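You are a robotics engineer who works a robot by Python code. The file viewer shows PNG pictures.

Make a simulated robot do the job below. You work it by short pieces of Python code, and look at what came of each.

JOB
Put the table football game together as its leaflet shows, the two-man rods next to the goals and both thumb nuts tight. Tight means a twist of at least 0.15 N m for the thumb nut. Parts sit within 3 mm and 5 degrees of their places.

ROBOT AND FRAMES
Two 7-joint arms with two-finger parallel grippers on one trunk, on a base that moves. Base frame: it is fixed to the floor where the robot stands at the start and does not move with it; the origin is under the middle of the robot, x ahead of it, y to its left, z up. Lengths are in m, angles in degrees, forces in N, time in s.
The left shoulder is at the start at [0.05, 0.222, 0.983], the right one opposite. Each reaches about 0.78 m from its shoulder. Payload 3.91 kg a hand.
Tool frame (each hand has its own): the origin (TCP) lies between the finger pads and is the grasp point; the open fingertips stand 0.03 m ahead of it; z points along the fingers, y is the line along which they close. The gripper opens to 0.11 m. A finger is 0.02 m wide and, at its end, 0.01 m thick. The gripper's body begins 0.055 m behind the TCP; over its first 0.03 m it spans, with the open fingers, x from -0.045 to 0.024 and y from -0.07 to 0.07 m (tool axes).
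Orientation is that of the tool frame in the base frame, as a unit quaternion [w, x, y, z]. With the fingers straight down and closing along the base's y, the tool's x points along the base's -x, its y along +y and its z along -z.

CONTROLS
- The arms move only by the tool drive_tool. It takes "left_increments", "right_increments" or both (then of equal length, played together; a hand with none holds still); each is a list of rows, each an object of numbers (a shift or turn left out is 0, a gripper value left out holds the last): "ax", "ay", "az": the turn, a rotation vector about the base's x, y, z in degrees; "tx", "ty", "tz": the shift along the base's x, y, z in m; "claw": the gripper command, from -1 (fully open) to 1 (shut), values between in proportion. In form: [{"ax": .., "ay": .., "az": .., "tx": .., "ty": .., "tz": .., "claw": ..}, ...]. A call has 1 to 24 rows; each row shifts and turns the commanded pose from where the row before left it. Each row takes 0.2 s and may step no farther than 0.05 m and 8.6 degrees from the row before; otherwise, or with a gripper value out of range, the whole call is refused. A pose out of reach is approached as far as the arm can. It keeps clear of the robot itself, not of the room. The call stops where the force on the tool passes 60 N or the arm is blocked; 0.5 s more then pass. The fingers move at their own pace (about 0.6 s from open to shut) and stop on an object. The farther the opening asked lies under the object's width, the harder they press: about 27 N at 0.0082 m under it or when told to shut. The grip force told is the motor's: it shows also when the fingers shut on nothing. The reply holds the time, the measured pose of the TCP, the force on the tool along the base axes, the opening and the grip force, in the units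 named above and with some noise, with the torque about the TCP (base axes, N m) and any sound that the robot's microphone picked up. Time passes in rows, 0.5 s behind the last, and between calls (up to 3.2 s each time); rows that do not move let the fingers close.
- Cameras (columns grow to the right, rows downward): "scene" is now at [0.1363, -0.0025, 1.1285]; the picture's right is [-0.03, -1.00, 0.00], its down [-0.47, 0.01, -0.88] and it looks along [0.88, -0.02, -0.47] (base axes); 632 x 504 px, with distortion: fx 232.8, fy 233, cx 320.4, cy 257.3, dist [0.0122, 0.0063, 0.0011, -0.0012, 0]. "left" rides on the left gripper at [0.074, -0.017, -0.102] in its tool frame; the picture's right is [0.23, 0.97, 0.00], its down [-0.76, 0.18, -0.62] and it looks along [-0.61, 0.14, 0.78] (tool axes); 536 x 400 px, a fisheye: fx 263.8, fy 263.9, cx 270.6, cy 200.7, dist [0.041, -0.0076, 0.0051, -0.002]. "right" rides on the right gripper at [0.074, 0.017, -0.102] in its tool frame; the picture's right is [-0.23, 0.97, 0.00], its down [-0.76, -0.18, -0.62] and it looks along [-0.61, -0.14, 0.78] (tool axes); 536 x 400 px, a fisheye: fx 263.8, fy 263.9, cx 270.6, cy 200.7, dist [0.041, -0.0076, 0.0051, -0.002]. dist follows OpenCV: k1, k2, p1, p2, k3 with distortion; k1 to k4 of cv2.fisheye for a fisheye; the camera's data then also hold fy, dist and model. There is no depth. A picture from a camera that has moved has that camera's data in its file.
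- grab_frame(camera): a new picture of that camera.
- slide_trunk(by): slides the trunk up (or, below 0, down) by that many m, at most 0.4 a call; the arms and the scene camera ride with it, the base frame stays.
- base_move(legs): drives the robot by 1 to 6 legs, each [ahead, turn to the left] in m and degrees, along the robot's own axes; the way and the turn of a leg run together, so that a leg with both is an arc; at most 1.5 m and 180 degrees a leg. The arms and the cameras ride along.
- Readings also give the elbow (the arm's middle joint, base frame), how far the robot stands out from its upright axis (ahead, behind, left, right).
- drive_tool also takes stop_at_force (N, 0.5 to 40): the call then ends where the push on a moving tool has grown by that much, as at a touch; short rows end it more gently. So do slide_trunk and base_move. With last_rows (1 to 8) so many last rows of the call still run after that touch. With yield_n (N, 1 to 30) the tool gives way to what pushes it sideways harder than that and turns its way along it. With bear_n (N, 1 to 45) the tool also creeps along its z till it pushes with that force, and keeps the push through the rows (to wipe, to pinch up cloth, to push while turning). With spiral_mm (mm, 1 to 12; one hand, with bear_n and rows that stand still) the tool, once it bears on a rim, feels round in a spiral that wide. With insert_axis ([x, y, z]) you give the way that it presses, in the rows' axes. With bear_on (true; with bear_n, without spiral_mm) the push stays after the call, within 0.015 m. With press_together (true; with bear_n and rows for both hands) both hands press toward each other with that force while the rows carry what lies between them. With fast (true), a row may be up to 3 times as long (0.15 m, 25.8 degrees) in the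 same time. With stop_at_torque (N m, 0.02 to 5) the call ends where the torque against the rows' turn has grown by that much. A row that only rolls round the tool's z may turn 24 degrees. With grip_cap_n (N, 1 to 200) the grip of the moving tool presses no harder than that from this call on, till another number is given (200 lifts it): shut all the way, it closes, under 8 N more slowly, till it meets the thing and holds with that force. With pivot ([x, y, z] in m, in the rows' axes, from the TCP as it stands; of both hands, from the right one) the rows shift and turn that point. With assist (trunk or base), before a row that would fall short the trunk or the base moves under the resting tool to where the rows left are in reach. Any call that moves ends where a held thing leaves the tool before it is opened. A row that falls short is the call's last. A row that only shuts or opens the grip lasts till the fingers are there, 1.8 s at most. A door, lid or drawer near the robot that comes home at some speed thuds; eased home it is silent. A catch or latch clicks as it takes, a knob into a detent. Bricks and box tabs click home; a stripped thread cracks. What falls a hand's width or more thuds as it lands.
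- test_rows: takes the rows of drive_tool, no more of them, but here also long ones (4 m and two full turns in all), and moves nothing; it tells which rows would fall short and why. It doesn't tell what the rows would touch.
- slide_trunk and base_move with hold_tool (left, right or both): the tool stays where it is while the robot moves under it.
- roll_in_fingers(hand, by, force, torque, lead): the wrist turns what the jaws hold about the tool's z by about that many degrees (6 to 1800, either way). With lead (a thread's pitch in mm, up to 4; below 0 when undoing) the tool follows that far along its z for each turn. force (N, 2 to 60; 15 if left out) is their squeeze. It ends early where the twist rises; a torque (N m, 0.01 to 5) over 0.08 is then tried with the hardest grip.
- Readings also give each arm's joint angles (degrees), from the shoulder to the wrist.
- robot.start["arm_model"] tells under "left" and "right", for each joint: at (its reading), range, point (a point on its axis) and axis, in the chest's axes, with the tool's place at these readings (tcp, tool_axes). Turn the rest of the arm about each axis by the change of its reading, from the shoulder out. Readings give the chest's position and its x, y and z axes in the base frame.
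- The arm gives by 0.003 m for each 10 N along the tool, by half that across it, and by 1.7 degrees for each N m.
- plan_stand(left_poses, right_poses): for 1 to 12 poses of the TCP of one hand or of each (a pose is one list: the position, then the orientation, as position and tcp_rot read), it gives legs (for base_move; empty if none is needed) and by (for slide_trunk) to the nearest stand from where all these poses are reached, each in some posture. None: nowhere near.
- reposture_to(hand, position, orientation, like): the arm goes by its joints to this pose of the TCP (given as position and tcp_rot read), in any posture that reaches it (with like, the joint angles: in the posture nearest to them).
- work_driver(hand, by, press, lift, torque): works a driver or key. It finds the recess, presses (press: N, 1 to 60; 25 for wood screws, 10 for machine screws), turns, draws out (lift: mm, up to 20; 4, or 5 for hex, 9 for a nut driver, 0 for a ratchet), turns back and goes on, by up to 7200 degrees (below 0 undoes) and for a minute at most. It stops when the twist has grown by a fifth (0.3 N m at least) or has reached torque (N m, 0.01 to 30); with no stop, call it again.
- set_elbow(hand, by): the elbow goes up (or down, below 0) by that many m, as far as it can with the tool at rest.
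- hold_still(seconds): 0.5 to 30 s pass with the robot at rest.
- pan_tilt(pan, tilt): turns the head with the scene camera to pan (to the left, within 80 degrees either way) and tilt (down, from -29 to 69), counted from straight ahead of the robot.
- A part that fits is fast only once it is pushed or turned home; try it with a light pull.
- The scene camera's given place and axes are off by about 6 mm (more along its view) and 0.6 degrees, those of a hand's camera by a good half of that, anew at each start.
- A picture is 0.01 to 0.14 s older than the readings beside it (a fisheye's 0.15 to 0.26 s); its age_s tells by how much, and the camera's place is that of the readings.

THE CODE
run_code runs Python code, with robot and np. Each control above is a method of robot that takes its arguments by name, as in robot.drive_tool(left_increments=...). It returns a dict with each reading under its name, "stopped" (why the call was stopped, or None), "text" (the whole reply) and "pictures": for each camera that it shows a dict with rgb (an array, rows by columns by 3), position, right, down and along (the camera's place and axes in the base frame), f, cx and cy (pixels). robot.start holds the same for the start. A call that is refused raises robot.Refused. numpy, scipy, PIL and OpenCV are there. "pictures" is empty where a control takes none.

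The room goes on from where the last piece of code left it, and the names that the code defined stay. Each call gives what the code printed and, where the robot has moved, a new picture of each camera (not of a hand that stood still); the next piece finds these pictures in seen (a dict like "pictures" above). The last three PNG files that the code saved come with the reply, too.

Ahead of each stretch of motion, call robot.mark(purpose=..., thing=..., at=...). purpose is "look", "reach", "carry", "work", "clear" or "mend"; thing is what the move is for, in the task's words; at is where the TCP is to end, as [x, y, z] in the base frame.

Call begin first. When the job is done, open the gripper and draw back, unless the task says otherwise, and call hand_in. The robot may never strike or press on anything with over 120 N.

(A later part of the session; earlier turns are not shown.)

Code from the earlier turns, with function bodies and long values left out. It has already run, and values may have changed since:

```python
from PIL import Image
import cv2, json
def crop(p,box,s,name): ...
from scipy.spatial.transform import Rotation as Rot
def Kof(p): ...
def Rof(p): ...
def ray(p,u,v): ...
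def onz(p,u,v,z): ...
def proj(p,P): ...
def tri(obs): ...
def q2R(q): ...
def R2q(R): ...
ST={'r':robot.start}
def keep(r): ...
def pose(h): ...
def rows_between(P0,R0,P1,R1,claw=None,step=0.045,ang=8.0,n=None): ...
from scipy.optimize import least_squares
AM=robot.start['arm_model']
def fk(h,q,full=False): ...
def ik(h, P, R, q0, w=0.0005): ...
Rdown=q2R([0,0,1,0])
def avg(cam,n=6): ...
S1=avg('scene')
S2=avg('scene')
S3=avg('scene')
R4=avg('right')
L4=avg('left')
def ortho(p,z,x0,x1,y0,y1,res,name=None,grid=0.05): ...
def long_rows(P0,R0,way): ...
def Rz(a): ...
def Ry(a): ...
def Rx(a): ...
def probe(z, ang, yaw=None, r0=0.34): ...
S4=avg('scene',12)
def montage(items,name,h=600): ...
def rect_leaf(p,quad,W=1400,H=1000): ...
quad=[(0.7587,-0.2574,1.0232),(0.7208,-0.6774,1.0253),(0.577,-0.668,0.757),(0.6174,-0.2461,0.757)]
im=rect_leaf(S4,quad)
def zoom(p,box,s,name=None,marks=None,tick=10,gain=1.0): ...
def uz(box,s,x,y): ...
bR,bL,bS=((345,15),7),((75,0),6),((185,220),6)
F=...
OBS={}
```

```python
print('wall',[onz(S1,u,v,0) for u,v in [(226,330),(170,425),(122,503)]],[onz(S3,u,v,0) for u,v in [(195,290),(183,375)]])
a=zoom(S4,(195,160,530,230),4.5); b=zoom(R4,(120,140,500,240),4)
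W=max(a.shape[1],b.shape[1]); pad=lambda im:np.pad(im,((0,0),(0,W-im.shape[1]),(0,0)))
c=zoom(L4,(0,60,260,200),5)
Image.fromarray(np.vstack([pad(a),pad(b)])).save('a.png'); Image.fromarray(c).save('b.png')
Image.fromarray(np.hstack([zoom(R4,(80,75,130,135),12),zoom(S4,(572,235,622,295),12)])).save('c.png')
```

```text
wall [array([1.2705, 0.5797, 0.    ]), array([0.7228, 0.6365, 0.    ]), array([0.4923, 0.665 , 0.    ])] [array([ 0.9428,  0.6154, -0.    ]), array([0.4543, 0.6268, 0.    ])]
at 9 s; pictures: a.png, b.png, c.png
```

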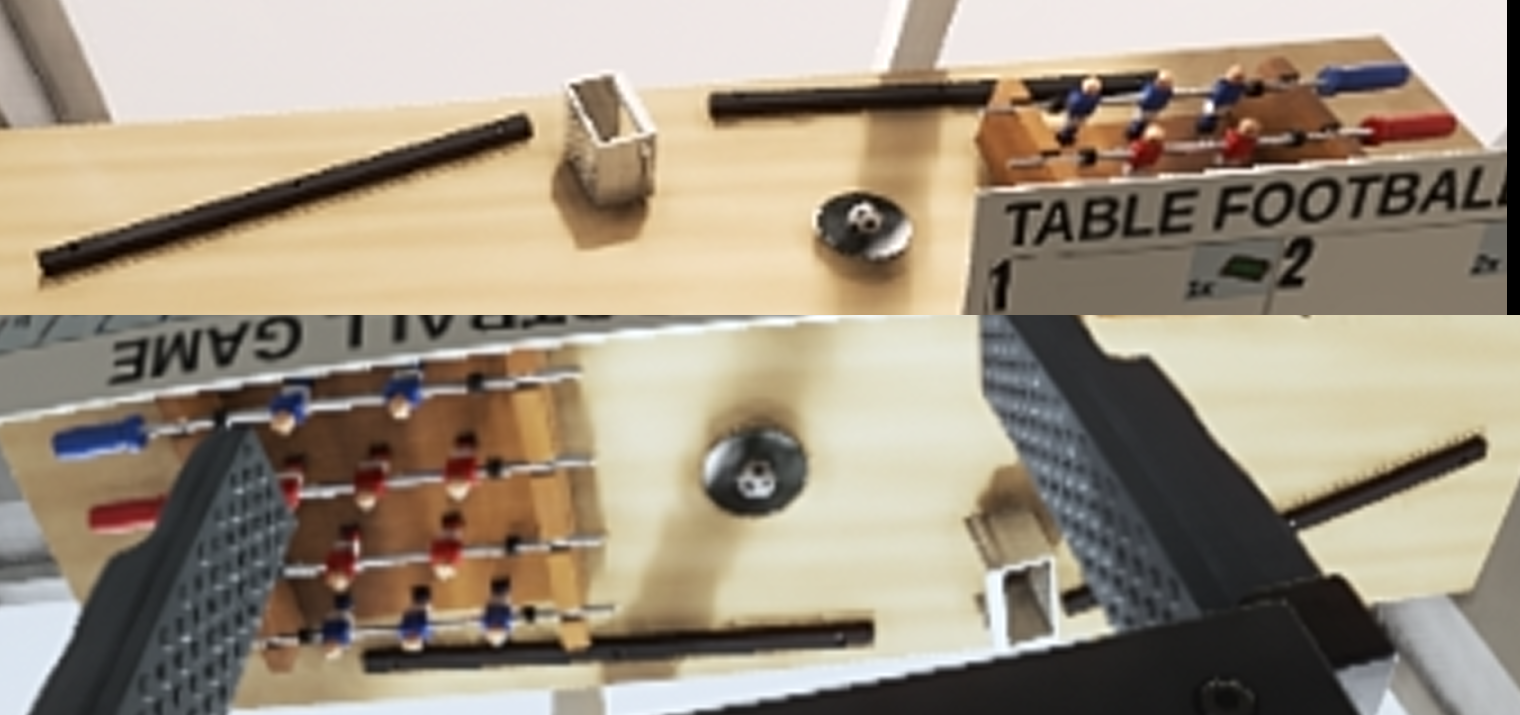

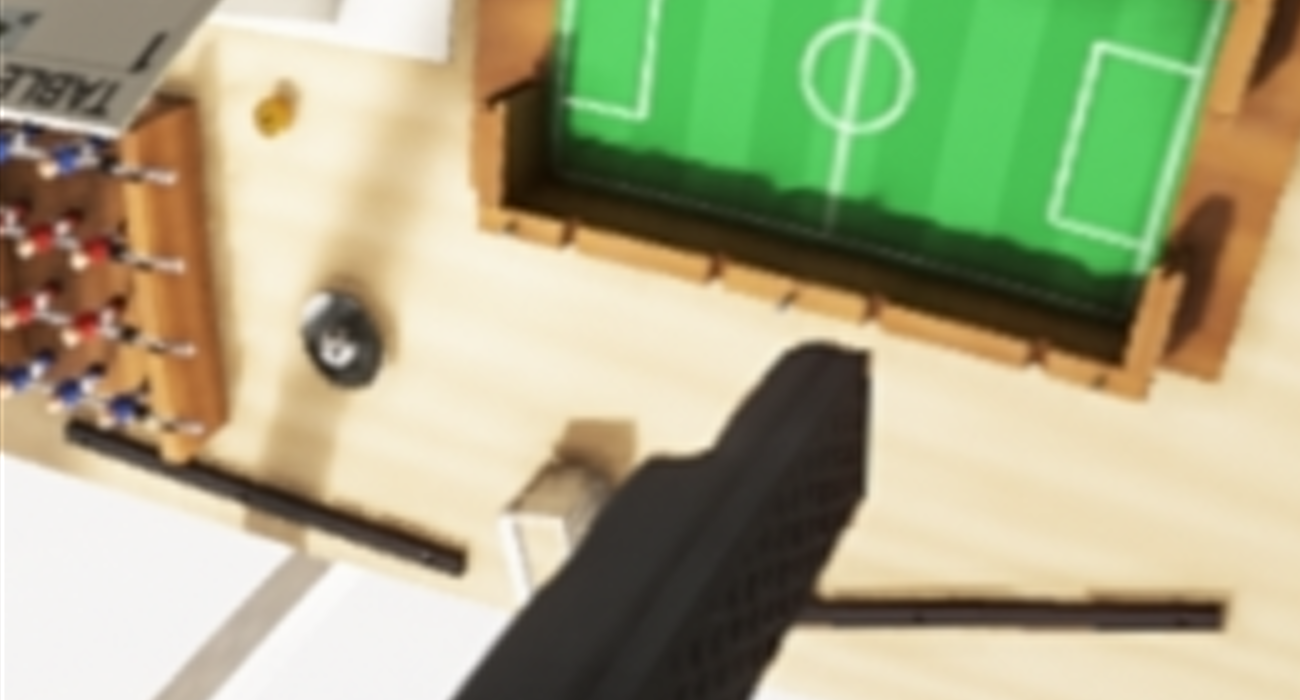

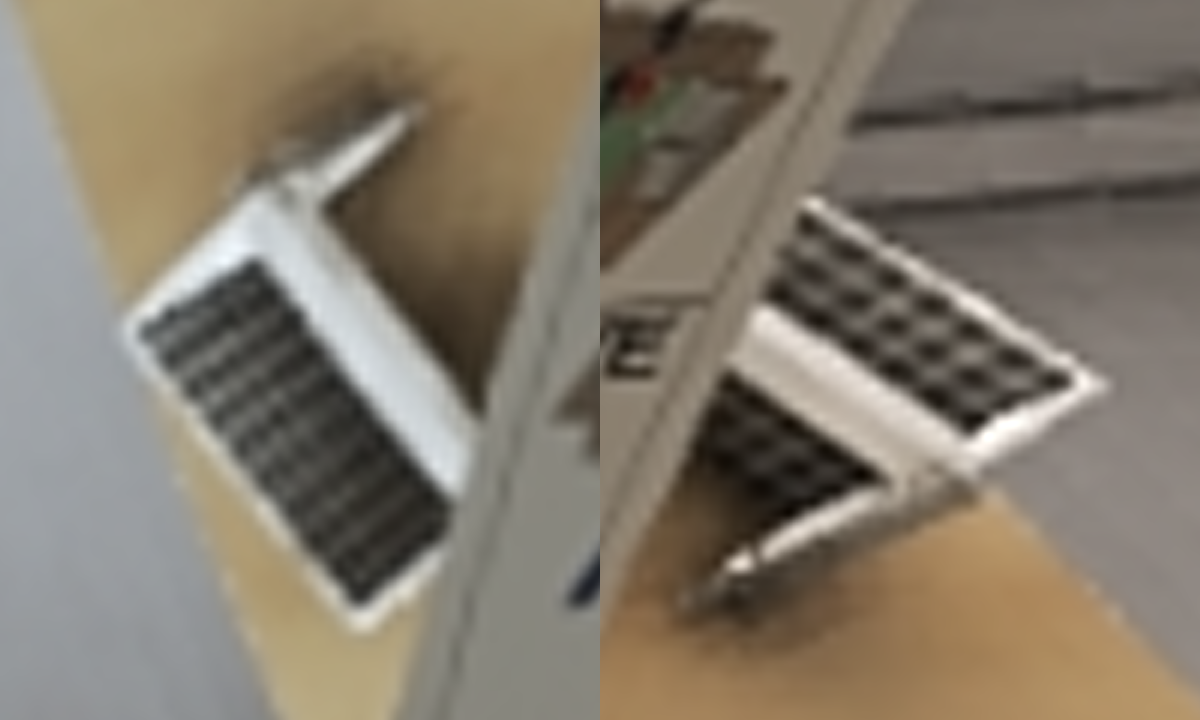

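```python
s=lambda x,y:(S4,*uz((195,160),4.5,x,y)); rr=lambda x,y:(R4,*uz((120,140),4,x,y-315)); ll=lambda x,y:(L4,*uz((0,60),5,x,y))
def T(n,*o):
    X,e=tri(o);print(n,X,np.array(e).ravel());return X
T('g1 top near front',s(657,132),rr(987,571),ll(501,515))
T('g1 top near back',s(598,147),rr(1053,562),ll(563,518))
print('g1 far',onz(S4,*uz((195,160),4.5,566,81),0.818),onz(S4,*uz((195,160),4.5,616,73),0.818))
T('railA L',s(40,258),rr(1484,446),ll(1224,616))
T('railA R',s(530,121),rr(1064,601))
T('railB L',s(711,101),rr(872,632),ll(465,565))
T('railB R',s(1160,77),rr(365,660),ll(68,430))
T('B3 tip',s(982,112),rr(613,609),ll(202,428))
T('R2 tip',s(1010,163),rr(605,538),ll(193,350))
T('R3 tip',rr(594,462),ll(184,266))
T('B2 tip',rr(582,374),ll(173,177))
T('B3 head1',s(1090,85),rr(498,643))
T('R2 head1',s(1155,133),rr(445,567))
T('B3 stop',s(1255,88),rr(305,638))
for n,uv in [('B2 end',(55,447)),('R3 end',(90,520)),('B2 stop1',(476,382)),('B2 stop2',(221,420))]: print(n,onz(*rr(*uv),0.815))
r2=lambda x,y:(R4,*uz((80,75),12,x,y)); s2=lambda x,y:(S4,*uz((572,235),12,x-600,y))
T('g2 top near back',r2(122,325),s2(1108,383))
T('g2 top far back',r2(360,636),s2(810,197))
T('g2 top near front',r2(300,190),s2(915,480))
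print('nut2',onz(*ll(272,118),0.765))
```

```text
g1 top near front [ 1.0665 -0.2169  0.8166] [0.6 1.  0.7 1.1 0.1 0.1]
g1 top near back [ 1.0629 -0.1708  0.8169] [ 0.6  0.2  0.3 -0.7  0.   0.9]
g1 far [ 1.144  -0.1623  0.818 ] [ 1.1457 -0.2028  0.818 ]
railA L [1.0837 0.2451 0.7648] [ 0.8  1.1  0.6  0.2 -0.1  0.8]
railA R [ 1.1617 -0.1378  0.7647] [0.6 1.3 0.7 1.4]
railB L [ 1.154  -0.2917  0.7653] [ 0.7  1.4  0.8  1.1 -0.1  0.5]
railB R [ 1.0926 -0.6718  0.7716] [2.1 1.9 1.9 2.  0.3 0.5]
B3 tip [ 1.0436 -0.4695  0.8113] [1.  0.9 0.8 0.6 0.2 0.5]
R2 tip [ 0.9836 -0.4616  0.8122] [ 0.5  1.1  0.7  0.8 -0.2  0.4]
R3 tip [ 0.9243 -0.4565  0.8095] [-0.  -0.2 -0.   0.1]
B2 tip [ 0.8625 -0.4487  0.8134] [-0. -0.  0. -0.]
B3 head1 [ 1.0445 -0.551   0.8239] [0.2 0.5 0.3 0.5]
R2 head1 [ 0.972  -0.562   0.8305] [0.7 1.3 0.9 1.6]
B3 stop [ 1.0273 -0.6898  0.8084] [0.7 1.2 0.9 1.4]
B2 end [ 0.8261 -0.7872  0.815 ]
R3 end [ 0.8846 -0.7927  0.815 ]
B2 stop1 [ 0.8525 -0.5085  0.815 ]
B2 stop2 [ 0.8381 -0.667   0.815 ]
g2 top near back [ 0.6203 -0.7859  0.8355] [1.3 1.1 2.4 1. ]
g2 top far back [ 0.6855 -0.7787  0.8269] [-2.  -2.2 -3.1 -1.8]
g2 top near front [ 0.6119 -0.7425  0.8265] [1.  0.9 1.7 0.8]
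nut2 [ 0.839  -0.4015  0.765 ]
at 9 s; pictures: none, as the robot has not moved
```

```python
# analytic-ish IK by elbow swivel using numeric polish
TL,TR,BR,BL=[np.array(q) for q in [(0.760,-0.257,1.024),(0.721,-0.678,1.025),(0.572,-0.664,0.756),(0.612,-0.243,0.756)]]
a,b=np.meshgrid(np.linspace(0,1,44),np.linspace(0,1,32))
LEAF=((TL*(1-a)[...,None]+TR*a[...,None])*(1-b)[...,None]+(BL*(1-a)[...,None]+BR*a[...,None])*b[...,None]).reshape(-1,3)
def segd(A,B,PP=None):
    PP=LEAF if PP is None else PP
    d=B-A;t=np.clip((PP-A)@d/(d@d),0,1);return np.min(np.linalg.norm(PP-A-t[:,None]*d,axis=1))
def boxd(P,Rm,lo,hi,PP=None):
    PP=LEAF if PP is None else PP
    c=(PP-P)@Rm;return np.min(np.linalg.norm(np.maximum(0,np.maximum(np.array(lo)-c,c-np.array(hi))),axis=1))
def hand_clear(h,P,Rm):
    sg=1 if h=='right' else -1
    return min(boxd(P,Rm,(-.045,-.072,-.12),(.03,.072,-.05)),boxd(P,Rm,(-.012,-.066,-.055),(.012,.066,.03)),
               segd(P+Rm@[.074,sg*.017,-.102],P+Rm@[.09,sg*.02,-.14])-.028, segd(P+Rm@[0,0,-.12],P+Rm@[0,0,-.2])-.05)
def chestT(st): return np.array([st[0],st[1],st[3]]),Rz(st[2]).as_matrix()
def arm_clear(h,q,st):
    c,Rc=chestT(st);P,Ra,pts=fk(h,q,True);w=[c+Rc@x for x in pts]
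    return min(segd(w[1],w[3])-.06,segd(w[3],w[5])-.055),hand_clear(h,c+Rc@P,Rc@Ra),w[3]
# zero-pose model for closed-form IK
def ik_all(h,P,Rm,nsw=48):
    # chest frame; returns list of q
    sg=1 if h=='left' else -1
    S=np.array([.05,sg*.2222,0]);W=P-Rm[:,2]*0.19;d=np.linalg.norm(W-S)
    if d>0.5865 or d<.2: return []
    out=[]
    ax0=AX0[h]
    def Ra(i,q): return Rot.from_rotvec(ax0[i]*q).as_matrix()
    e=np.array([.02,0,-.2976]);f=np.array([-.02,0,-.288])
    qs=np.radians(np.linspace(7.9,150,600));ds=np.linalg.norm(e+Rot.from_rotvec(np.outer(qs,ax0[3])).apply(f),axis=1)
    q4=np.interp(-d,-ds,qs);w0=e+Ra(3,q4)@f
    n=(W-S)/d;Ral=Rot.align_vectors([n],[w0/np.linalg.norm(w0)])[0]
    rg=np.array(AM[h]['range'])
    for sw in np.linspace(0,2*np.pi,nsw,endpoint=False):
        Rs=Rot.from_rotvec(n*sw)*Ral
        e1=Rs.as_euler('YXZ');e1=e1*[ax0[0][1],ax0[1][0],ax0[2][2]]
        Rw=Rot.from_matrix((Rs.as_matrix()@Ra(3,q4)).T@Rm@np.diag([-1,1,-1.]))
        e2=Rw.as_euler('Z'+W6+'Z')
        for s in (e1,[e1[0]+np.pi,np.pi-e1[1],e1[2]+np.pi]):
            for w in (e2,[e2[0]+np.pi,-e2[1],e2[2]+np.pi]):
                w=np.array(w)*[ax0[4][2],ax0[5].sum(),ax0[6][2]]
                q=(np.degrees(np.r_[s,q4,w])+180)%360-180
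                if np.all(q>rg[:,0]) and np.all(q<rg[:,1]): out.append(q)
    return out
AX0={}
for h in('left','right'):
    L=[]
    for i in range(7):
        q=np.zeros(7);R0=fk(h,q)[1];q[i]=10;L.append(np.round(Rot.from_matrix(fk(h,q)[1]@R0.T).as_rotvec(degrees=True)/10))
    AX0[h]=np.array(L);print(h,AX0[h].tolist())
W6='Y' if abs(AX0['left'][5][1])>0 else 'X'
for h in('left','right'):
    P,Rm=fk(h,AM[h]['at']);qs=ik_all(h,P,Rm);print(len(qs),max(np.linalg.norm(fk(h,q)[0]-P)+np.abs(fk(h,q)[1]-Rm).max() for q in qs))
```

```text
left [[-0.0, -1.0, 0.0], [1.0, -0.0, -0.0], [-0.0, 0.0, 1.0], [-0.0, -1.0, 0.0], [-0.0, 0.0, 1.0], [-0.0, -1.0, 0.0], [-0.0, 0.0, 1.0]]
right [[-0.0, -1.0, -0.0], [-1.0, -0.0, 0.0], [0.0, -0.0, -1.0], [-0.0, -1.0, 0.0], [0.0, -0.0, -1.0], [-0.0, -1.0, 0.0], [0.0, 0.0, -1.0]]
18 0.00034836208022133853
22 0.00035417616336896234
at 9 s; pictures: none, as the robot has not moved
```

```python
def sols(h,P,R,st,nsw=36):
    c,Rc=chestT(st);Rm=R.as_matrix()
    qs=ik_all(h,Rc.T@(np.array(P)-c),Rc.T@Rm,nsw);rg=np.array(AM[h]['range']);out=[]
    for q in qs:
        m=np.minimum(q-rg[:,0],rg[:,1]-q);m[3]=min(m[3]+10,rg[3,1]-q[3])
        ca,ch,el=arm_clear(h,q,st);elc=Rc.T@(el-c)
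        if abs(elc[1])<0.2 and elc[0]<0.2: continue
        out.append((min(m.min()/400,ca),m.min(),ca,ch,q,el))
    return sorted(out,key=lambda x:-x[0])
def Y(a): return Rz(a)*Rdown
GC=np.array([0.785,-0.004]);GY=-6.1
def gp(v,u,z): # v across (away from the robot), u along (to the left)
    c,s_=np.cos(np.radians(GY)),np.sin(np.radians(GY));return np.array([GC[0]+c*v-s_*u,GC[1]+s_*v+c*u,z])
def report(st,tasks):
    print('STAND',st)
    for n,h,P,Rs in tasks:
        txt=[]
        for lab,R in Rs:
            o=sols(h,P,R,st)
            txt.append('%s: '%lab+('-' if not o else 'm%d a%.2f h%.2f %s'%(o[0][1],o[0][2],o[0][3],np.round(o[0][4]).astype(int))))
        print(' ',n,h[0],' | '.join(txt))
yy=lambda *a:[(x,Y(x)) for x in a]
rodtasks=[('B2','right',(0.845,-0.587,0.835),yy(84,-96)),('B3','right',(1.032,-0.58,0.835),yy(84,-96)),('R2','right',(0.968,-0.6,0.835),yy(84,-96)),
 ('s1','right',gp(0,.135,.835),yy(-6,174)),('s2','right',gp(0.027,.045,.835),yy(-6,174)),('s4','right',gp(0,-.135,.835),yy(-6,174)),
 ('G1','right',(1.10,-0.188,0.825),yy(8,188,98,-82)),('G2','right',(0.647,-0.767,0.825),yy(12,192,102,-78)),
 ('GL','right',gp(0,.205,.835),yy(-6,174,84,-96)),('GR','right',gp(0,-.205,.835),yy(-6,174,84,-96)),
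 ('railB','right',(1.14,-0.38,0.783),yy(81,-99)),('nut2','right',(0.839,-0.40,0.785),yy(0,180,90,-90))]
for st in [(0.42,-0.17,40,1.2),(0.43,-0.22,25,1.2)]: report(st,rodtasks)
```

```text
STAND (0.42, -0.17, 40, 1.2)
  B2 r 84: m26 a0.06 h0.07 [119  58 121  99  77  34  -9] | -96: m26 a0.06 h0.07 [ 119   58  121   99 -103  -34   -9]
  B3 r 84: m41 a0.11 h0.24 [  58   91 -106   55  -57   53   88] | -96: m41 a0.11 h0.24 [  58   91 -106   55  -57   53  -92]
  R2 r 84: m45 a0.11 h0.18 [ 41 102 -99  71 -52  43  87] | -96: m45 a0.11 h0.18 [ 41 102 -99  71 -52  43 -93]
  s1 r -6: m30 a0.08 h0.32 [  75    8 -101   66   81  -72  107] | 174: m30 a0.08 h0.32 [  75    8 -101   66   81  -72  -73]
  s2 r -6: m39 a0.08 h0.23 [  79   26 -108   90   79  -67  114] | 174: m39 a0.08 h0.23 [  79   26 -108   90   79  -67  -66]
  s4 r -6: m16 a0.03 h0.05 [  84   52 -124  127   61  -62  129] | 174: m16 a0.03 h0.05 [  84   52 -124  127   61  -62  -51]
  G1 r 8: m43 a0.08 h0.24 [  74   49 -104   51   99  -64   33] | 188: m43 a0.08 h0.30 [  74   49 -104   51  -81   64   33] | 98: m43 a0.08 h0.29 [  74   49 -104   51   99  -64  -57] | -82: m43 a0.08 h0.29 [  74   49 -104   51   99  -64  123]
  G2 r 12: m17 a0.04 h0.01 [-49  15  97  72  47 -93 -68] | 192: m17 a0.04 h0.02 [-49  15  97  72  47 -93 112] | 102: m17 a0.04 h0.04 [ -49   15   97   72 -133   93   22] | -78: m17 a0.04 h-0.00 [-49  15  97  72  47 -93  22]
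  GL r -6: m11 a0.10 h0.39 [ 69 -11 -86  31  73 -76  90] | 174: m11 a0.10 h0.39 [ 69 -11 -86  31  73 -76 -90] | 84: m11 a0.10 h0.34 [ 69 -11 -86  31  73 -76   0] | -96: m11 a0.10 h0.41 [  69  -11  -86   31 -107   76    0]
  GR r -6: m8 a-0.02 h-0.00 [  90   64 -138  136   52  -59  128] | 174: m8 a-0.02 h-0.00 [  90   64 -138  136   52  -59  -52] | 84: m8 a-0.02 h-0.02 [  90   64 -138  136   52  -59   38] | -96: m8 a-0.02 h-0.00 [  90   64 -138  136   52  -59 -142]
  railB r 81: - | -99: -
  nut2 r 0: m26 a0.04 h0.02 [-39 107 -34 117  50 -20  96] | 180: m26 a0.04 h0.05 [-39 107 -34 117  50 -20 -84] | 90: m26 a0.04 h0.05 [-39 107 -34 117  50 -20   6] | -90: m26 a0.04 h0.05 [ -39  107  -34  117 -130   20    6]
STAND (0.43, -0.22, 25, 1.2)
  B2 r 84: m24 a0.06 h0.07 [ 85   9 122 108 106  62  -1] | -96: m24 a0.06 h0.07 [ 85   9 122 108 -74 -62  -1]
  B3 r 84: m48 a0.08 h0.24 [ 69  72 -98  60  99 -62 -73] | -96: m48 a0.08 h0.24 [ 69  72 -98  60  99 -62 107]
  R2 r 84: m29 a0.09 h0.18 [ 83  15 118  78  92  63  26] | -96: m29 a0.09 h0.18 [ 83  15 118  78 -88 -63  26]
  s1 r -6: - | 174: -
  s2 r -6: m16 a0.05 h0.23 [  75   -6 -105   57   84  -71   98] | 174: m16 a0.05 h0.23 [  75   -6 -105   57   84  -71  -82]
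  s4 r -6: m12 a0.04 h0.05 [  97   14 -135  109   82  -47  126] | 174: m12 a0.04 h0.05 [  97   14 -135  109   82  -47  -54]
  G1 r 8: - | 188: - | 98: - | -82: -
  G2 r 12: m25 a0.05 h0.01 [  28  114 -122   97    5   14   86] | 192: m25 a0.05 h0.02 [  28  114 -122   97    5   14  -94] | 102: m25 a0.05 h0.04 [  28  114 -122   97    5   14   -4] | -78: m20 a0.05 h-0.00 [  11  111 -113   97 -143  -17  -31]
  GL r -6: - | 174: - | 84: - | -96: -
  GR r -6: m4 a-0.01 h-0.00 [ 101   22 -143  121   71  -43  133] | 174: m4 a-0.01 h-0.00 [ 101   22 -143  121   71  -43  -47] | 84: m4 a-0.01 h-0.02 [ 101   22 -143  121   71  -43   43] | -96: m4 a-0.01 h-0.00 [ 101   22 -143  121   71  -43 -137]
  railB r 81: - | -99: -
  nut2 r 0: m28 a0.02 h0.02 [  72   73 -119  114   62  -52   78] | 180: m28 a0.02 h0.05 [  72   73 -119  114   62  -52 -102] | 90: m28 a0.02 h0.05 [  72   73 -119  114   62  -52  -12] | -90: m28 a0.02 h0.05 [  72   73 -119  114 -118   52  -12]
at 9 s; pictures: none, as the robot has not moved
```

```python
def lean(psi,a): # yaw psi; wrist leaned by a degrees toward the camera side
    return Rz(psi)*Ry(-a)*Rdown
print(lean(0,20).apply([0,0,1]))
def showsols(h,P,R,st,n=8,flt=None):
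    o=sols(h,P,R,st)
    if flt: o=[x for x in o if flt(x[4])]
    for x in o[:n]: print('   m%d a%.3f h%.3f'%x[1:4],np.round(x[4]).astype(int),x[5].round(2))
stA=(0.42,-0.2,-40,1.17)
for n,h,P,R in [('G1','left',(1.10,-0.18,0.825),lean(98,12)),('GR','left',gp(0,-.21,.84),lean(-96,12)),('GRup','left',gp(0,-.21,.90),lean(-96,12)),('G2','right',(0.647,-0.775,0.825),Y(102)),('railA','left',(1.13,0.03,0.783),Y(-78))]:
    print(n);showsols(h,P,R,stA)
print('ready');showsols('left',(0.70,0.22,1.12),Y(135),(0.3483,0,0,1.222),14)
```

```text
[ 0.342   0.     -0.9397]
G1
   m37 a0.171 h0.287 [  77   45 -103   48  -90   77  -37] [ 0.89 -0.05  1.12]
   m33 a0.169 h0.287 [ 72  45 -90  48 -99  81 -38] [ 0.89 -0.05  1.1 ]
   m31 a0.172 h0.287 [  83   43 -116   48  -80   73  -38] [ 0.9  -0.06  1.13]
   m29 a0.172 h0.287 [  83   43 -116   48  100  -73  142] [ 0.9  -0.06  1.13]
   m29 a0.165 h0.287 [  66   45  -77   48 -108   85  -38] [ 0.89 -0.05  1.08]
   m29 a0.165 h0.287 [ 66  45 -77  48  72 -85 142] [ 0.89 -0.05  1.08]
   m29 a0.169 h0.287 [ 72  45 -90  48  81 -81 142] [ 0.89 -0.05  1.1 ]
   m29 a0.171 h0.287 [  77   45 -103   48   90  -77  143] [ 0.89 -0.05  1.12]
GR
   m5 a0.029 h0.012 [ -12   29   -7  138   35 -106  -25] [0.66 0.07 0.91]
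   m5 a0.029 h0.012 [ -12   29   -7  138 -145  106  155] [0.66 0.07 0.91]
   m5 a0.029 h0.012 [ -10   38  -12  138   40 -100  -17] [0.7  0.09 0.93]
   m5 a0.029 h0.012 [ -10   38  -12  138 -140  100  163] [0.7  0.09 0.93]
   m5 a0.029 h0.012 [ -7  47 -19 138  44 -94 -10] [0.73 0.11 0.96]
   m5 a0.029 h0.012 [ -1  55 -27 138  48 -87  -3] [0.77 0.11 0.99]
   m5 a0.029 h0.012 [  8  63 -39 138  50 -80   3] [0.8  0.11 1.03]
   m5 a0.029 h0.012 [ 26  69 -59 138  52 -73   9] [0.82 0.11 1.06]
GRup
G2
   m40 a0.061 h0.047 [  81   38 -106   62   94  -67 -117] [ 0.4  -0.69  1.13]
   m42 a0.061 h0.047 [  75   38  -94   62   85  -72 -117] [ 0.39 -0.68  1.1 ]
   m28 a0.061 h0.047 [  87   36 -118   62  103  -62 -118] [ 0.41 -0.69  1.15]
   m37 a0.061 h0.047 [  68   38  -81   62   77  -78 -118] [ 0.38 -0.68  1.08]
   m32 a0.061 h0.047 [  62   37  -69   62   69  -83 -120] [ 0.38 -0.67  1.06]
   m27 a0.061 h0.047 [  56   35  -57   62   60  -87 -122] [ 0.38 -0.66  1.04]
   m40 a0.061 h0.047 [  81   38 -106   62  -86   67   63] [ 0.4  -0.69  1.13]
   m42 a0.061 h0.047 [ 75  38 -94  62 -95  72  63] [ 0.39 -0.68  1.1 ]
railA
   m41 a0.208 h0.403 [ 48  61 -59  34  85 -70 -70] [0.86 0.05 1.07]
   m41 a0.208 h0.402 [ 48  61 -59  34 -95  70 110] [0.86 0.05 1.07]
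   m41 a0.209 h0.403 [ 54  62 -74  34  95 -67 -70] [0.86 0.05 1.08]
   m41 a0.209 h0.403 [ 54  62 -74  34 -85  67 110] [0.86 0.05 1.08]
   m41 a0.210 h0.403 [ 60  63 -89  34 105 -64 -70] [0.87 0.05 1.09]
   m41 a0.210 h0.403 [ 60  63 -89  34 -75  64 110] [0.87 0.05 1.09]
   m41 a0.210 h0.403 [  66   62 -104   34  115  -62  -71] [0.87 0.04 1.1 ]
   m41 a0.210 h0.403 [  66   62 -104   34  -65   62  109] [0.87 0.04 1.1 ]
ready
   m20 a0.504 h0.438 [ 123   58 -109  123  -71   89   17] [0.55 0.47 1.31]
   m20 a0.504 h0.438 [ 136   54 -125  123  -66   80   14] [0.54 0.45 1.35]
   m20 a0.504 h0.438 [-44 126  55 123 -66  80  14] [0.54 0.45 1.35]
   m17 a0.504 h0.438 [106  60 -90 123 -75  97  19] [0.56 0.47 1.27]
   m15 a0.504 h0.438 [-33 132  41 123 -61  73  10] [0.52 0.44 1.39]
   m11 a0.504 h0.438 [ 106   60  -90  123  105  -97 -161] [0.56 0.47 1.27]
   m8 a0.504 h0.438 [ 89  58 -70 123 -80 106  21] [0.57 0.46 1.23]
   m8 a0.504 h0.438 [  89   58  -70  123  100 -106 -159] [0.57 0.46 1.23]
   m8 a0.504 h0.438 [ 123   58 -109  123  109  -89 -163] [0.55 0.47 1.31]
   m8 a0.504 h0.438 [ -57  122   71  123  109  -89 -163] [0.55 0.47 1.31]
   m8 a0.504 h0.438 [-57 122  71 123 -71  89  17] [0.55 0.47 1.31]
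   m8 a0.504 h0.438 [ 147   48 -139  123  -61   73   10] [0.52 0.44 1.39]
   m8 a0.504 h0.438 [-26 139  31 123 -54  65   4] [0.51 0.41 1.42]
   m5 a0.504 h0.438 [ 136   54 -125  123  114  -80 -166] [0.54 0.45 1.35]
at 9 s; pictures: none, as the robot has not moved
```

```python
stA=(0.418,-0.21,-10,1.15)
for n,h,P,R in [('G1','left',(1.105,-0.188,0.818),lean(8,30)),('G1up','left',(1.03,-0.19,0.93),lean(8,30)),('mid+','left',(0.9,-0.1,0.93),lean(91,30)),('mid-','left',(0.9,-0.1,0.93),lean(-91,30)),('GRup','left',gp(0,-.208,.90),lean(174,30)),('GR','left',gp(0,-.208,.833),lean(174,30)),('G2','right',(0.647,-0.775,0.825),Y(102)),('G2up','right',(0.60,-0.775,0.95),Y(102))]:
    print(n);showsols(h,P,R,stA,6)
```

```text
G1
   m29 a0.140 h0.204 [ 74   7 -94  36  58 -56  61] [ 0.79 -0.04  1.07]
   m29 a0.140 h0.204 [  74    7  -94   36 -122   56 -119] [ 0.79 -0.04  1.07]
   m29 a0.139 h0.204 [ 71   7 -84  36  50 -59  59] [ 0.79 -0.04  1.05]
   m29 a0.139 h0.204 [  71    7  -84   36 -130   59 -121] [ 0.79 -0.04  1.05]
   m29 a0.141 h0.204 [  77    6 -104   36   66  -53   63] [ 0.79 -0.04  1.08]
   m29 a0.141 h0.204 [  77    6 -104   36 -114   53 -117] [ 0.79 -0.04  1.08]
G1up
   m42 a0.141 h0.102 [  92   22 -104   78   64  -71   82] [0.8  0.04 1.16]
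   m42 a0.141 h0.102 [  92   22 -104   78 -116   71  -98] [0.8  0.04 1.16]
   m38 a0.140 h0.102 [ 86  23 -94  78  58 -76  79] [0.8  0.05 1.13]
   m38 a0.140 h0.102 [  86   23  -94   78 -122   76 -101] [0.8  0.05 1.13]
   m33 a0.138 h0.102 [  79   23  -83   78 -129   82 -105] [0.8  0.05 1.1 ]
   m33 a0.138 h0.102 [ 79  23 -83  78  51 -82  75] [0.8  0.05 1.1 ]
mid+
   m21 a0.115 h0.099 [ 107   20 -125   89  -81   91  -17] [0.79 0.04 1.22]
   m17 a0.115 h0.099 [ 101   24 -116   89  -88   98  -17] [0.8  0.05 1.19]
   m12 a0.115 h0.099 [ 113   16 -134   89  -74   84  -19] [0.79 0.02 1.25]
   m10 a0.115 h0.099 [ 113   16 -134   89  106  -84  161] [0.79 0.02 1.25]
   m9 a0.115 h0.099 [  94   26 -105   89  -95  105  -17] [0.8  0.07 1.16]
   m9 a0.115 h0.099 [ 107   20 -125   89   99  -91  163] [0.79 0.04 1.22]
mid-
   m42 a0.243 h0.162 [ 71  58 -76 102 100 -67 -43] [0.71 0.21 1.1 ]
   m42 a0.243 h0.162 [ 86  59 -95 102 107 -59 -45] [0.72 0.21 1.14]
   m40 a0.243 h0.162 [ 58  55 -59 102  93 -75 -42] [0.71 0.2  1.06]
   m36 a0.243 h0.162 [ 86  59 -95 102 -73  59 135] [0.72 0.21 1.14]
   m34 a0.242 h0.162 [ 71  58 -76 102 -80  67 137] [0.71 0.21 1.1 ]
   m33 a0.242 h0.162 [ 58  55 -59 102 -87  75 138] [0.71 0.2  1.06]
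GRup
   m23 a0.057 h0.014 [ 103   18 -123   95  132  -72 -118] [0.8  0.03 1.2 ]
   m33 a0.057 h0.014 [  96   21 -114   95  124  -78 -113] [0.8  0.04 1.17]
   m30 a0.057 h0.014 [  89   24 -104   95  116  -84 -109] [0.8  0.05 1.14]
   m23 a0.057 h0.014 [  81   25  -94   95  110  -91 -106] [0.79 0.06 1.1 ]
   m23 a0.056 h0.014 [ 103   18 -123   95  -48   72   62] [0.8  0.03 1.2 ]
   m33 a0.056 h0.014 [  96   21 -114   95  -56   78   67] [0.8  0.04 1.17]
GR
   m31 a0.052 h0.047 [  87   20 -115   90  -63   74   65] [0.8  0.03 1.13]
   m34 a0.052 h0.047 [  80   22 -106   90  -71   81   68] [0.8  0.04 1.1 ]
   m31 a0.052 h0.047 [  87   20 -115   90  117  -74 -115] [0.8  0.03 1.13]
   m27 a0.052 h0.047 [ 73  23 -96  90 -78  88  70] [0.79 0.05 1.06]
   m34 a0.052 h0.047 [  80   22 -106   90  109  -81 -112] [0.8  0.04 1.1 ]
   m22 a0.052 h0.047 [  93   16 -124   90  -55   68   61] [0.8  0.01 1.16]
G2
   m45 a0.061 h0.047 [ -21   95  -10   95   92  -59 -107] [ 0.4  -0.73  1.16]
   m34 a0.061 h0.047 [ -21   73   10   95   73  -81 -110] [ 0.37 -0.72  1.07]
   m40 a0.061 h0.047 [ -26   81    9   95   79  -74 -108] [ 0.38 -0.73  1.1 ]
   m27 a0.061 h0.047 [ -16   66   13   95   67  -88 -112] [ 0.37 -0.71  1.03]
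   m37 a0.061 h0.047 [ -29  102   -9   95   99  -51 -108] [ 0.42 -0.73  1.19]
   m32 a0.061 h0.047 [ -34  109  -11   95  108  -44 -110] [ 0.45 -0.73  1.22]
G2up
   m36 a0.138 h0.057 [  42  110  -57  107  100  -73 -111] [ 0.33 -0.71  1.22]
   m36 a0.138 h0.057 [ 42 110 -57 107 -80  73  69] [ 0.33 -0.71  1.22]
   m33 a0.138 h0.057 [ 65 107 -73 107 -86  81  70] [ 0.32 -0.71  1.18]
   m33 a0.138 h0.057 [  65  107  -73  107   94  -81 -110] [ 0.32 -0.71  1.18]
   m32 a0.138 h0.057 [  25  115  -48  107  107  -65 -114] [ 0.35 -0.7   1.26]
   m32 a0.138 h0.057 [ 25 115 -48 107 -73  65  66] [ 0.35 -0.7   1.26]
at 9 s; pictures: none, as the robot has not moved
```

```python
def sim_legs(x,y,h,legs):
    for d,t in legs:
        ch=d if abs(t)<1e-6 else d*np.sin(np.radians(t)/2)/(np.radians(t)/2)
        x+=ch*np.cos(np.radians(h+t/2));y+=ch*np.sin(np.radians(h+t/2));h+=t
    return x,y,h
legs=[[-0.06,65],[-0.135,0],[-0.04,-75],[0.20,0]]
print(sim_legs(.3483,-.0018,0,legs))
robot.mark(purpose='reach',thing='goals (stand between them)',at=[0.65,-0.65,1.24])
r=keep(robot.base_move(legs=legs));print(r['text'])
```

```text
(np.float64(0.40727388237633494), np.float64(-0.20659723536192665), -10)
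t: 18.3
left_position: [0.773, -0.0317, 1.3417]
left_tcp_rot: [0.0, 0.086, 0.996, -0.001]
left_contact_force: [-0.3, -0.1, 0.3]
left_moment: [0.01, 0.03, 0.01]
left_gripper_width: 0.1102
left_gripper_force: 0.1
left_joint angles: [-9.3, 141.2, 43.1, 97.5, 145.0, -101.5, 38.5]
left_elbow: [0.5747, 0.17, 1.4562]
right_position: [0.6476, -0.6445, 1.2388]
right_tcp_rot: [0.0, 0.085, 0.996, 0.0]
right_contact_force: [0.3, -0.6, -0.8]
right_moment: [0.01, -0.02, 0.01]
right_gripper_width: 0.11
right_gripper_force: 0.1
right_joint angles: [167.0, 77.1, -133.7, 109.0, -65.2, 115.5, -148.6]
right_elbow: [0.402, -0.7198, 1.2966]
trunk travel left (down, up): [-0.464, 0.018]
robot x, y, heading: [0.4101, -0.2084, -9.9]
stands out: [0.377, 0.293, 0.473, 0.575]
chest position: [0.409, -0.2061, 1.2223]
chest axes: [[0.9853, -0.1706, -0.0006], [0.1706, 0.9853, 0.0], [0.0006, -0.0001, 1.0]]
head pan, tilt: [-12.0, 55.0]
at 18 s; pictures: scene, right, left
```

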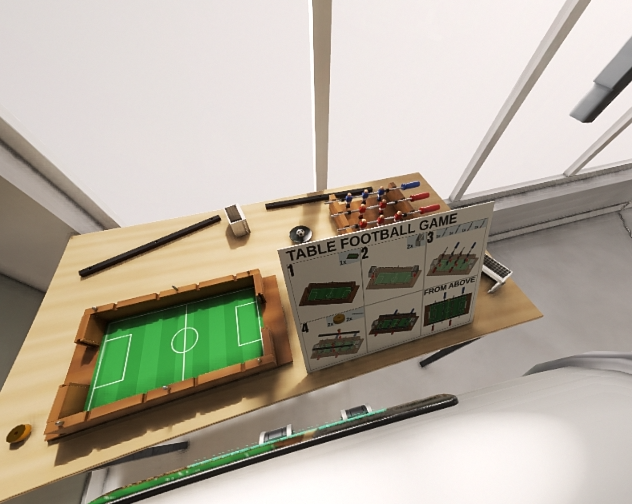

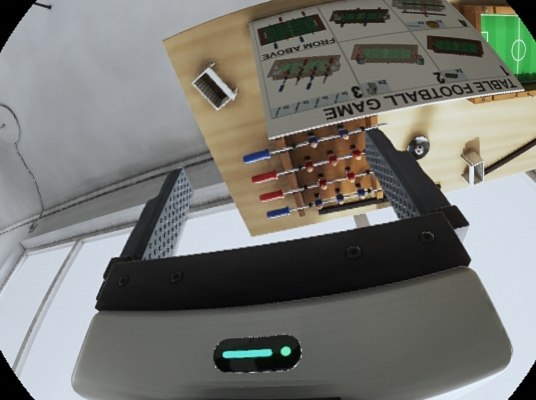

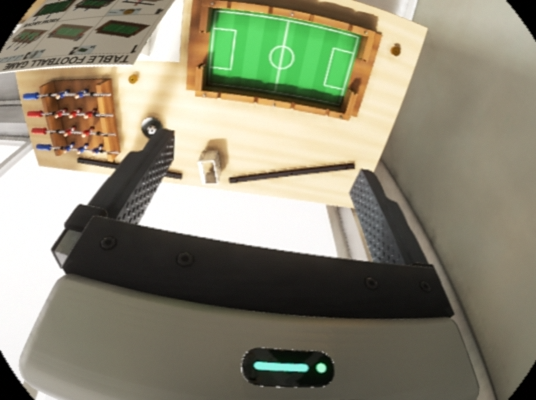

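```python
S5=avg('scene');R5=avg('right');L5=avg('left')
for p_,c_ in [(S1,'scene'),(S2,'scene'),(S3,'scene'),(S4,'scene'),(S5,'scene'),(R4,'right'),(R5,'right'),(L4,'left'),(L5,'left')]: p_['cam']=c_
DEL={'scene':np.zeros(6),'left':np.zeros(6),'right':np.zeros(6)}
def cal(p,d=None):
    d=DEL[p['cam']] if d is None else d
    Rm=Rof(p);U,_,Vt=np.linalg.svd(Rm);Rm=U@Vt
    q=dict(p);q['position']=np.array(p['position'])+Rm@d[:3];Rn=Rm@Rot.from_rotvec(d[3:]).as_matrix()
    q['right'],q['down'],q['along']=Rn.T;return q
# game params: x,y,z(pitch),yaw, a(half length), b(half width), r, box u, box v
GP=np.array([0.785,-0.004,0.769,-6.1,0.175,0.094,0.029,0.119,0.049])
def g2w(G,L):
    L=np.atleast_2d(L);return Rz(G[3]).apply(L)+G[:3]
def pitch_pts(G):
    a,b,r_,bu,bv=G[4:9];P=[];D=[]
    def seg(A,B,n):
        A,B=np.array(A+(0,),float),np.array(B+(0,),float)
        for t in np.linspace(.12,.88,n): P.append(A+(B-A)*t);D.append((B-A)/np.linalg.norm(B-A))
    for sg in(1,-1):
        seg((sg*b,0),(sg*b,a),8);seg((sg*b,0),(sg*b,-a),8)
        seg((-bv,sg*a),(bv,sg*a),7);seg((-bv,sg*bu),(bv,sg*bu),8)
        seg((sg*r_,0),(sg*b,0),6)
        for s2 in(1,-1):
            seg((s2*bv,sg*bu),(s2*bv,sg*a),5);seg((s2*bv,sg*a),(s2*b,sg*a),3)
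    seg((-r_,0),(r_,0),5)
    for t in np.radians(np.r_[20:161:17.5,200:341:17.5]):
        P.append([r_*np.cos(t),r_*np.sin(t),0]);D.append([-np.sin(t),np.cos(t),0])
    return g2w(G,np.array(P)),Rz(G[3]).apply(np.array(D))
from scipy.ndimage import map_coordinates
def meas_lines(p,G,win=0.007):
    q=cal(p);P,D=pitch_pts(G);uv=proj(q,P);t=proj(q,P+D*1e-3)-uv
    N=np.cross(D,[0,0,1]);nn=proj(q,P+N*1e-3)-uv
    t/=np.linalg.norm(t,axis=1)[:,None];n=np.c_[-t[:,1],t[:,0]];pxmm=np.abs((nn*n).sum(1))
    img=p['rgb'].astype(float);H,W=img.shape[:2];out=[]
    front=((P-q['position'])@q['along'])>0.02
    for i in range(len(P)):
        w=max(3.0,win*1000*pxmm[i])
        if not front[i] or not(w+2<uv[i,0]<W-w-2 and w+2<uv[i,1]<H-w-2): continue
        s_=np.linspace(-w,w,41);pr=0
        for k in(-1,0,1):
            xy=uv[i]+s_[:,None]*n[i]+k*t[i]
            pr=pr+np.array([map_coordinates(img[...,c],[xy[:,1],xy[:,0]],order=1) for c in range(3)])/3
        ends=np.c_[pr[:,:3].mean(1),pr[:,-3:].mean(1)]
        if not(np.all(ends[1]>1.3*ends[0]) and np.all(ends[1]>1.15*ends[2])): continue
        if max(ends[1])>1.3*min(ends[1]): continue
        y=pr[0]-np.linspace(ends[0,0],ends[0,1],41)
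        if y.max()<0.45*ends[0].mean()+4 or not 4<y.argmax()<36: continue
        wgt=np.clip(y-0.3*y.max(),0,None);c=(wgt*s_).sum()/wgt.sum()
        out.append((i,*(uv[i]+c*n[i]),*n[i]))
    return np.array(out).reshape(-1,5)
CAMS=['scene','left','right']
def bundle(pics,G0,extra=None,verbose=True,iters=2,fixdims=False):
    global DEL
    G=G0.copy()
    for it in range(iters):
        M=[meas_lines(p,G) for p in pics];use=[(p,m) for p,m in zip(pics,M) if len(m)>5]
        def unpack(x):
            Gx=x[:9].copy();d={c:x[9+6*i:15+6*i] for i,c in enumerate(CAMS)};return Gx,d,x[27:].reshape(-1,6)
        def f(x,det=False):
            Gx,d,e=unpack(x);P,_=pitch_pts(Gx);res=[];per=[]
            for (p,m),ee in zip(use,e):
                uv=proj(cal(p,d[p['cam']]+ee),P[m[:,0].astype(int)]);rr_=((uv-m[:,1:3])*m[:,3:5]).sum(1);res.append(rr_/0.3);per.append(rr_)
                res.append(ee/np.r_[[.0003]*3,[.0008]*3])
            for c in CAMS:
                k=1 if c=='scene' else .55
                res.append(d[c]/(np.r_[.004,.004,.006,[.007]*3]*k))
            if extra: res.append(extra(Gx,d))
            return per if det else np.concatenate(res)
        x0=np.r_[G,np.concatenate([DEL[c] for c in CAMS]),np.zeros(6*len(use))]
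        s_=least_squares(f,x0,loss='soft_l1',f_scale=2,x_scale=np.r_[[1e-3]*3,.1,[1e-3]*(len(x0)-4)])
        G,d,e=unpack(s_.x);DEL={c:d[c].copy() for c in CAMS}
    if verbose:
        sd=np.sqrt(np.diag(np.linalg.inv(s_.jac.T@s_.jac)))
        print('G',G,'sd mm',(sd[:3]*1e3).round(2))
        for i,c in enumerate(CAMS): print(c,(DEL[c][:3]*1e3).round(1),np.degrees(DEL[c][3:]).round(2),'sd',(sd[9+6*i:12+6*i]*1e3).round(1),np.degrees(sd[12+6*i:15+6*i]).round(2))
        print([(p['cam'][0],len(x),round(float(np.sqrt(np.mean(x**2))),2),round(float(np.linalg.norm(ee[:3])*1e3),1),round(float(np.degrees(np.linalg.norm(ee[3:]))),2)) for (p,m),x,ee in zip(use,f(s_.x,True),e)])
    return G
PICS=[S2,S3,S4,S5,R4,R5,L4,L5]
GP=bundle(PICS,GP,iters=3)
m=meas_lines(L5,GP);zoom(L5,(180,0,390,125),6,'a.png',marks=m[:,1:3])
m=meas_lines(S5,GP);zoom(S5,(30,255,310,455),5,'b.png',marks=m[:,1:3])
```

```text
G [ 0.7827 -0.004   0.7706 -6.1786  0.1533  0.0496  0.0277  0.1193  0.0491] sd mm [2.   1.89 2.15]
scene [-3.6 -1.5 -2.8] [-0.3   0.38  0.41] sd [2.  2.2 1.8] [0.13 0.1  0.09]
left [-0.1 -0.3 -1.8] [0.04 0.08 0.03] sd [1.8 1.8 2. ] [0.17 0.13 0.1 ]
right [-2.9  1.6 -4.6] [-0.05  0.29 -0.3 ] sd [1.9 1.9 2.6] [0.16 0.16 0.11]
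[('s', 45, 0.11, 0.2, 0.05), ('s', 44, 0.09, 0.1, 0.05), ('s', 74, 0.14, 0.1, 0.02), ('s', 73, 0.09, 0.1, 0.03), ('r', 73, 0.09, 0.3, 0.1), ('r', 38, 0.1, 0.3, 0.11), ('l', 66, 0.08, 0.2, 0.07), ('l', 69, 0.09, 0.2, 0.07)]
at 18 s; pictures: a.png, b.png
```

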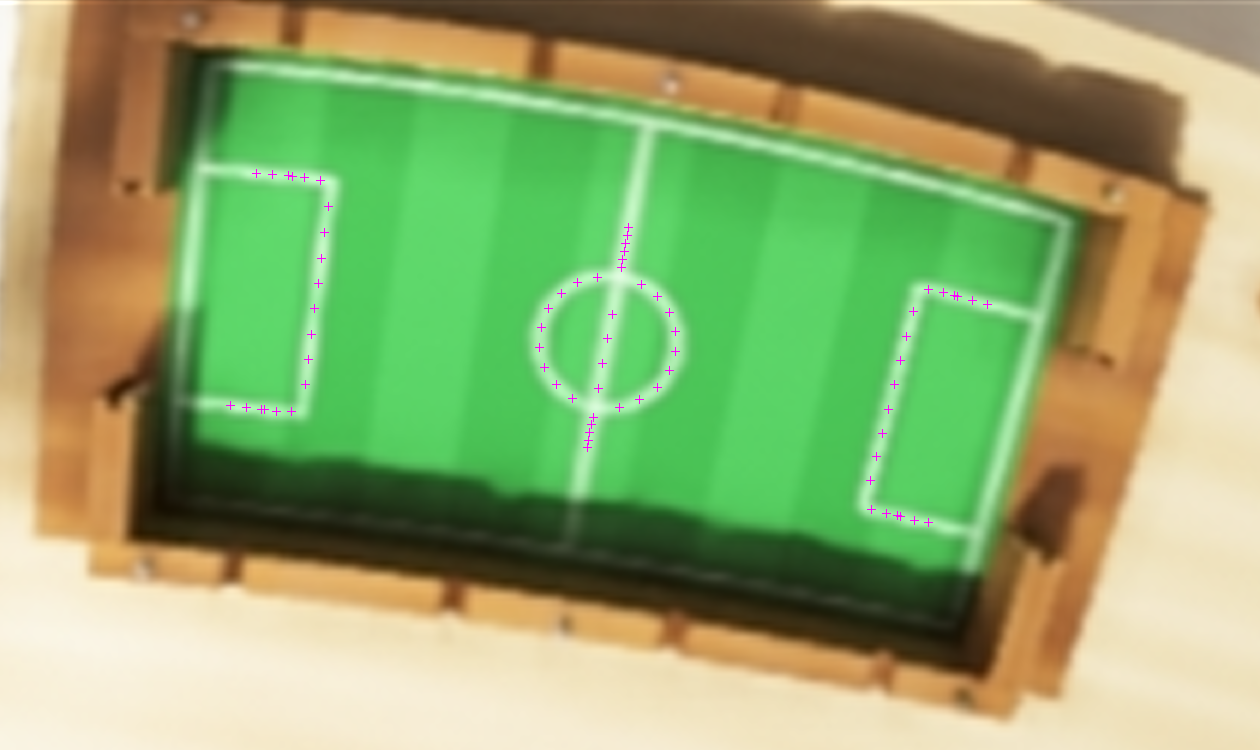

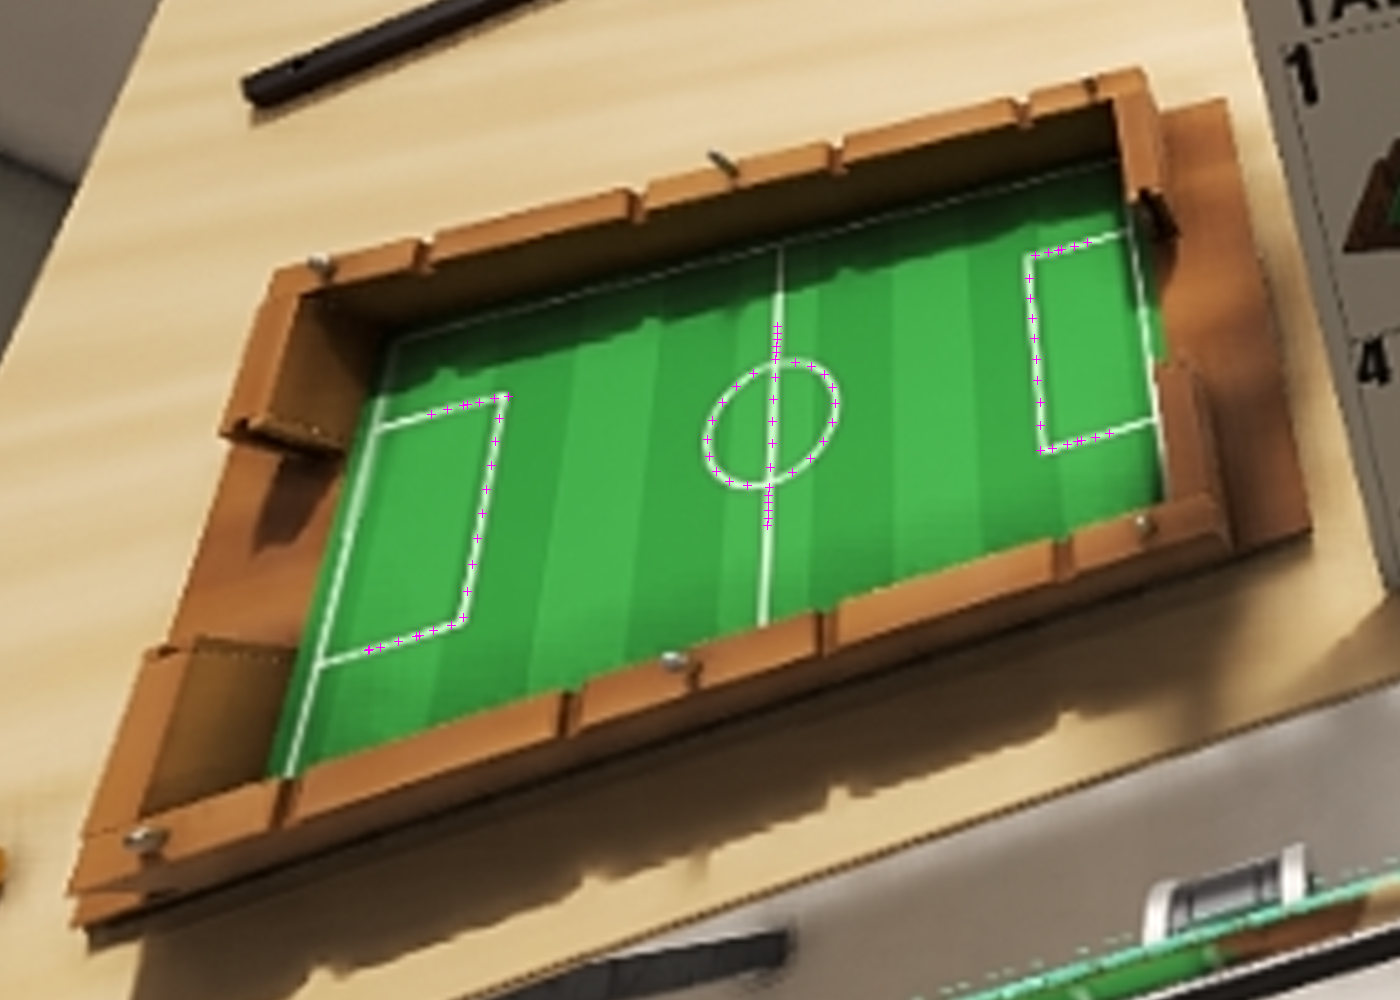

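```python
def dimprior(G,d): return np.array([(G[4]-0.175)/0.003,(G[5]-0.094)/0.003])
GP[4:6]=0.175,0.094
GP=bundle(PICS,GP,extra=dimprior,iters=3)
def stand():
    r=ST['r'];c=r['chest position'];return (c[0],c[1],r['robot x, y, heading'][2],c[2])
def jq(h): return np.array(ST['r'][h+'_joint angles'])
def jpath(h,q0,q1,st,n=10):
    c,Rc=chestT(st)
    for t in np.linspace(0,1,n+1):
        q=q0+(np.array(q1)-q0)*t;P,Ra=fk(h,q);ca,ch,el=arm_clear(h,q,st)
        print('  ',(c+Rc@P).round(2),'z',(Rc@Ra[:,2]).round(2),'el',el.round(2),'clr %.2f %.2f'%(ca,ch))
st=stand();st=(*st[:3],1.14)
showsols('left',(0.90,-0.03,1.10),lean(8,32),st,8)
o=[x for x in sols('left',(0.90,-0.03,1.10),lean(8,32),st) if x[4][5]<0 and x[4][0]>40]
print(o[0][4]);jpath('left',jq('left'),o[0][4],st)
```

```text
G [ 0.7826 -0.004   0.7708 -6.1764  0.175   0.094   0.0277  0.1193  0.0491] sd mm [1.99 1.89 2.14]
scene [-3.3 -1.3 -3. ] [-0.28  0.35  0.41] sd [2.  2.1 1.8] [0.12 0.1  0.09]
left [-0.1 -0.3 -1.9] [0.04 0.08 0.03] sd [1.8 1.8 2. ] [0.17 0.12 0.1 ]
right [-2.9  1.5 -4.7] [-0.04  0.28 -0.29] sd [1.9 1.9 2.6] [0.15 0.16 0.11]
[('s', 43, 0.12, 0.1, 0.05), ('s', 43, 0.1, 0.1, 0.04), ('s', 70, 0.14, 0.0, 0.02), ('s', 68, 0.09, 0.1, 0.03), ('r', 68, 0.08, 0.3, 0.1), ('r', 33, 0.1, 0.3, 0.11), ('l', 66, 0.09, 0.2, 0.07), ('l', 67, 0.09, 0.2, 0.08)]
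   m24 a0.266 h0.203 [ 128   57 -110  119   82  -85   78] [0.68 0.22 1.24]
   m24 a0.266 h0.203 [ 128   57 -110  119  -98   85 -102] [0.68 0.22 1.24]
   m21 a0.266 h0.203 [112  59 -91 119  78 -93  76] [0.69 0.22 1.2 ]
   m21 a0.266 h0.203 [ 112   59  -91  119 -102   93 -104] [0.69 0.22 1.2 ]
   m21 a0.266 h0.203 [ 141   54 -126  119   87  -76   78] [0.66 0.21 1.28]
   m21 a0.266 h0.203 [ 141   54 -126  119  -93   76 -102] [0.66 0.21 1.28]
   m20 a0.266 h0.203 [-39 126  54 119  87 -76  78] [0.66 0.21 1.28]
   m20 a0.266 h0.203 [ -39  126   54  119  -93   76 -102] [0.66 0.21 1.28]
[ 128.1063   57.4998 -109.6548  119.2737   82.3817  -84.6293   77.5294]
   [ 0.77 -0.03  1.26] z [ 0. -0. -1.] el [0.58 0.17 1.37] clr 0.33 0.26
   [0.78 0.05 1.26] z [ 0.11 -0.05 -0.99] el [0.53 0.21 1.35] clr 0.33 0.32
   [0.78 0.12 1.24] z [ 0.19 -0.11 -0.98] el [0.5  0.25 1.31] clr 0.33 0.36
   [0.78 0.16 1.2 ] z [ 0.23 -0.18 -0.96] el [0.49 0.28 1.26] clr 0.33 0.39
   [0.8  0.17 1.16] z [ 0.24 -0.25 -0.94] el [0.5  0.29 1.21] clr 0.33 0.39
   [0.82 0.15 1.12] z [ 0.24 -0.3  -0.92] el [0.52 0.3  1.17] clr 0.33 0.36
   [0.84 0.12 1.09] z [ 0.24 -0.31 -0.92] el [0.56 0.3  1.15] clr 0.33 0.33
   [0.86 0.07 1.08] z [ 0.25 -0.27 -0.93] el [0.6  0.28 1.15] clr 0.33 0.29
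   [0.88 0.02 1.08] z [ 0.3  -0.19 -0.93] el [0.64 0.26 1.16] clr 0.33 0.25
   [ 0.89 -0.01  1.08] z [ 0.4  -0.07 -0.92] el [0.67 0.24 1.2 ] clr 0.30 0.22
   [ 0.9  -0.03  1.1 ] z [ 0.52  0.07 -0.85] el [0.68 0.22 1.24] clr 0.27 0.20
at 18 s; pictures: none, as the robot has not moved
```

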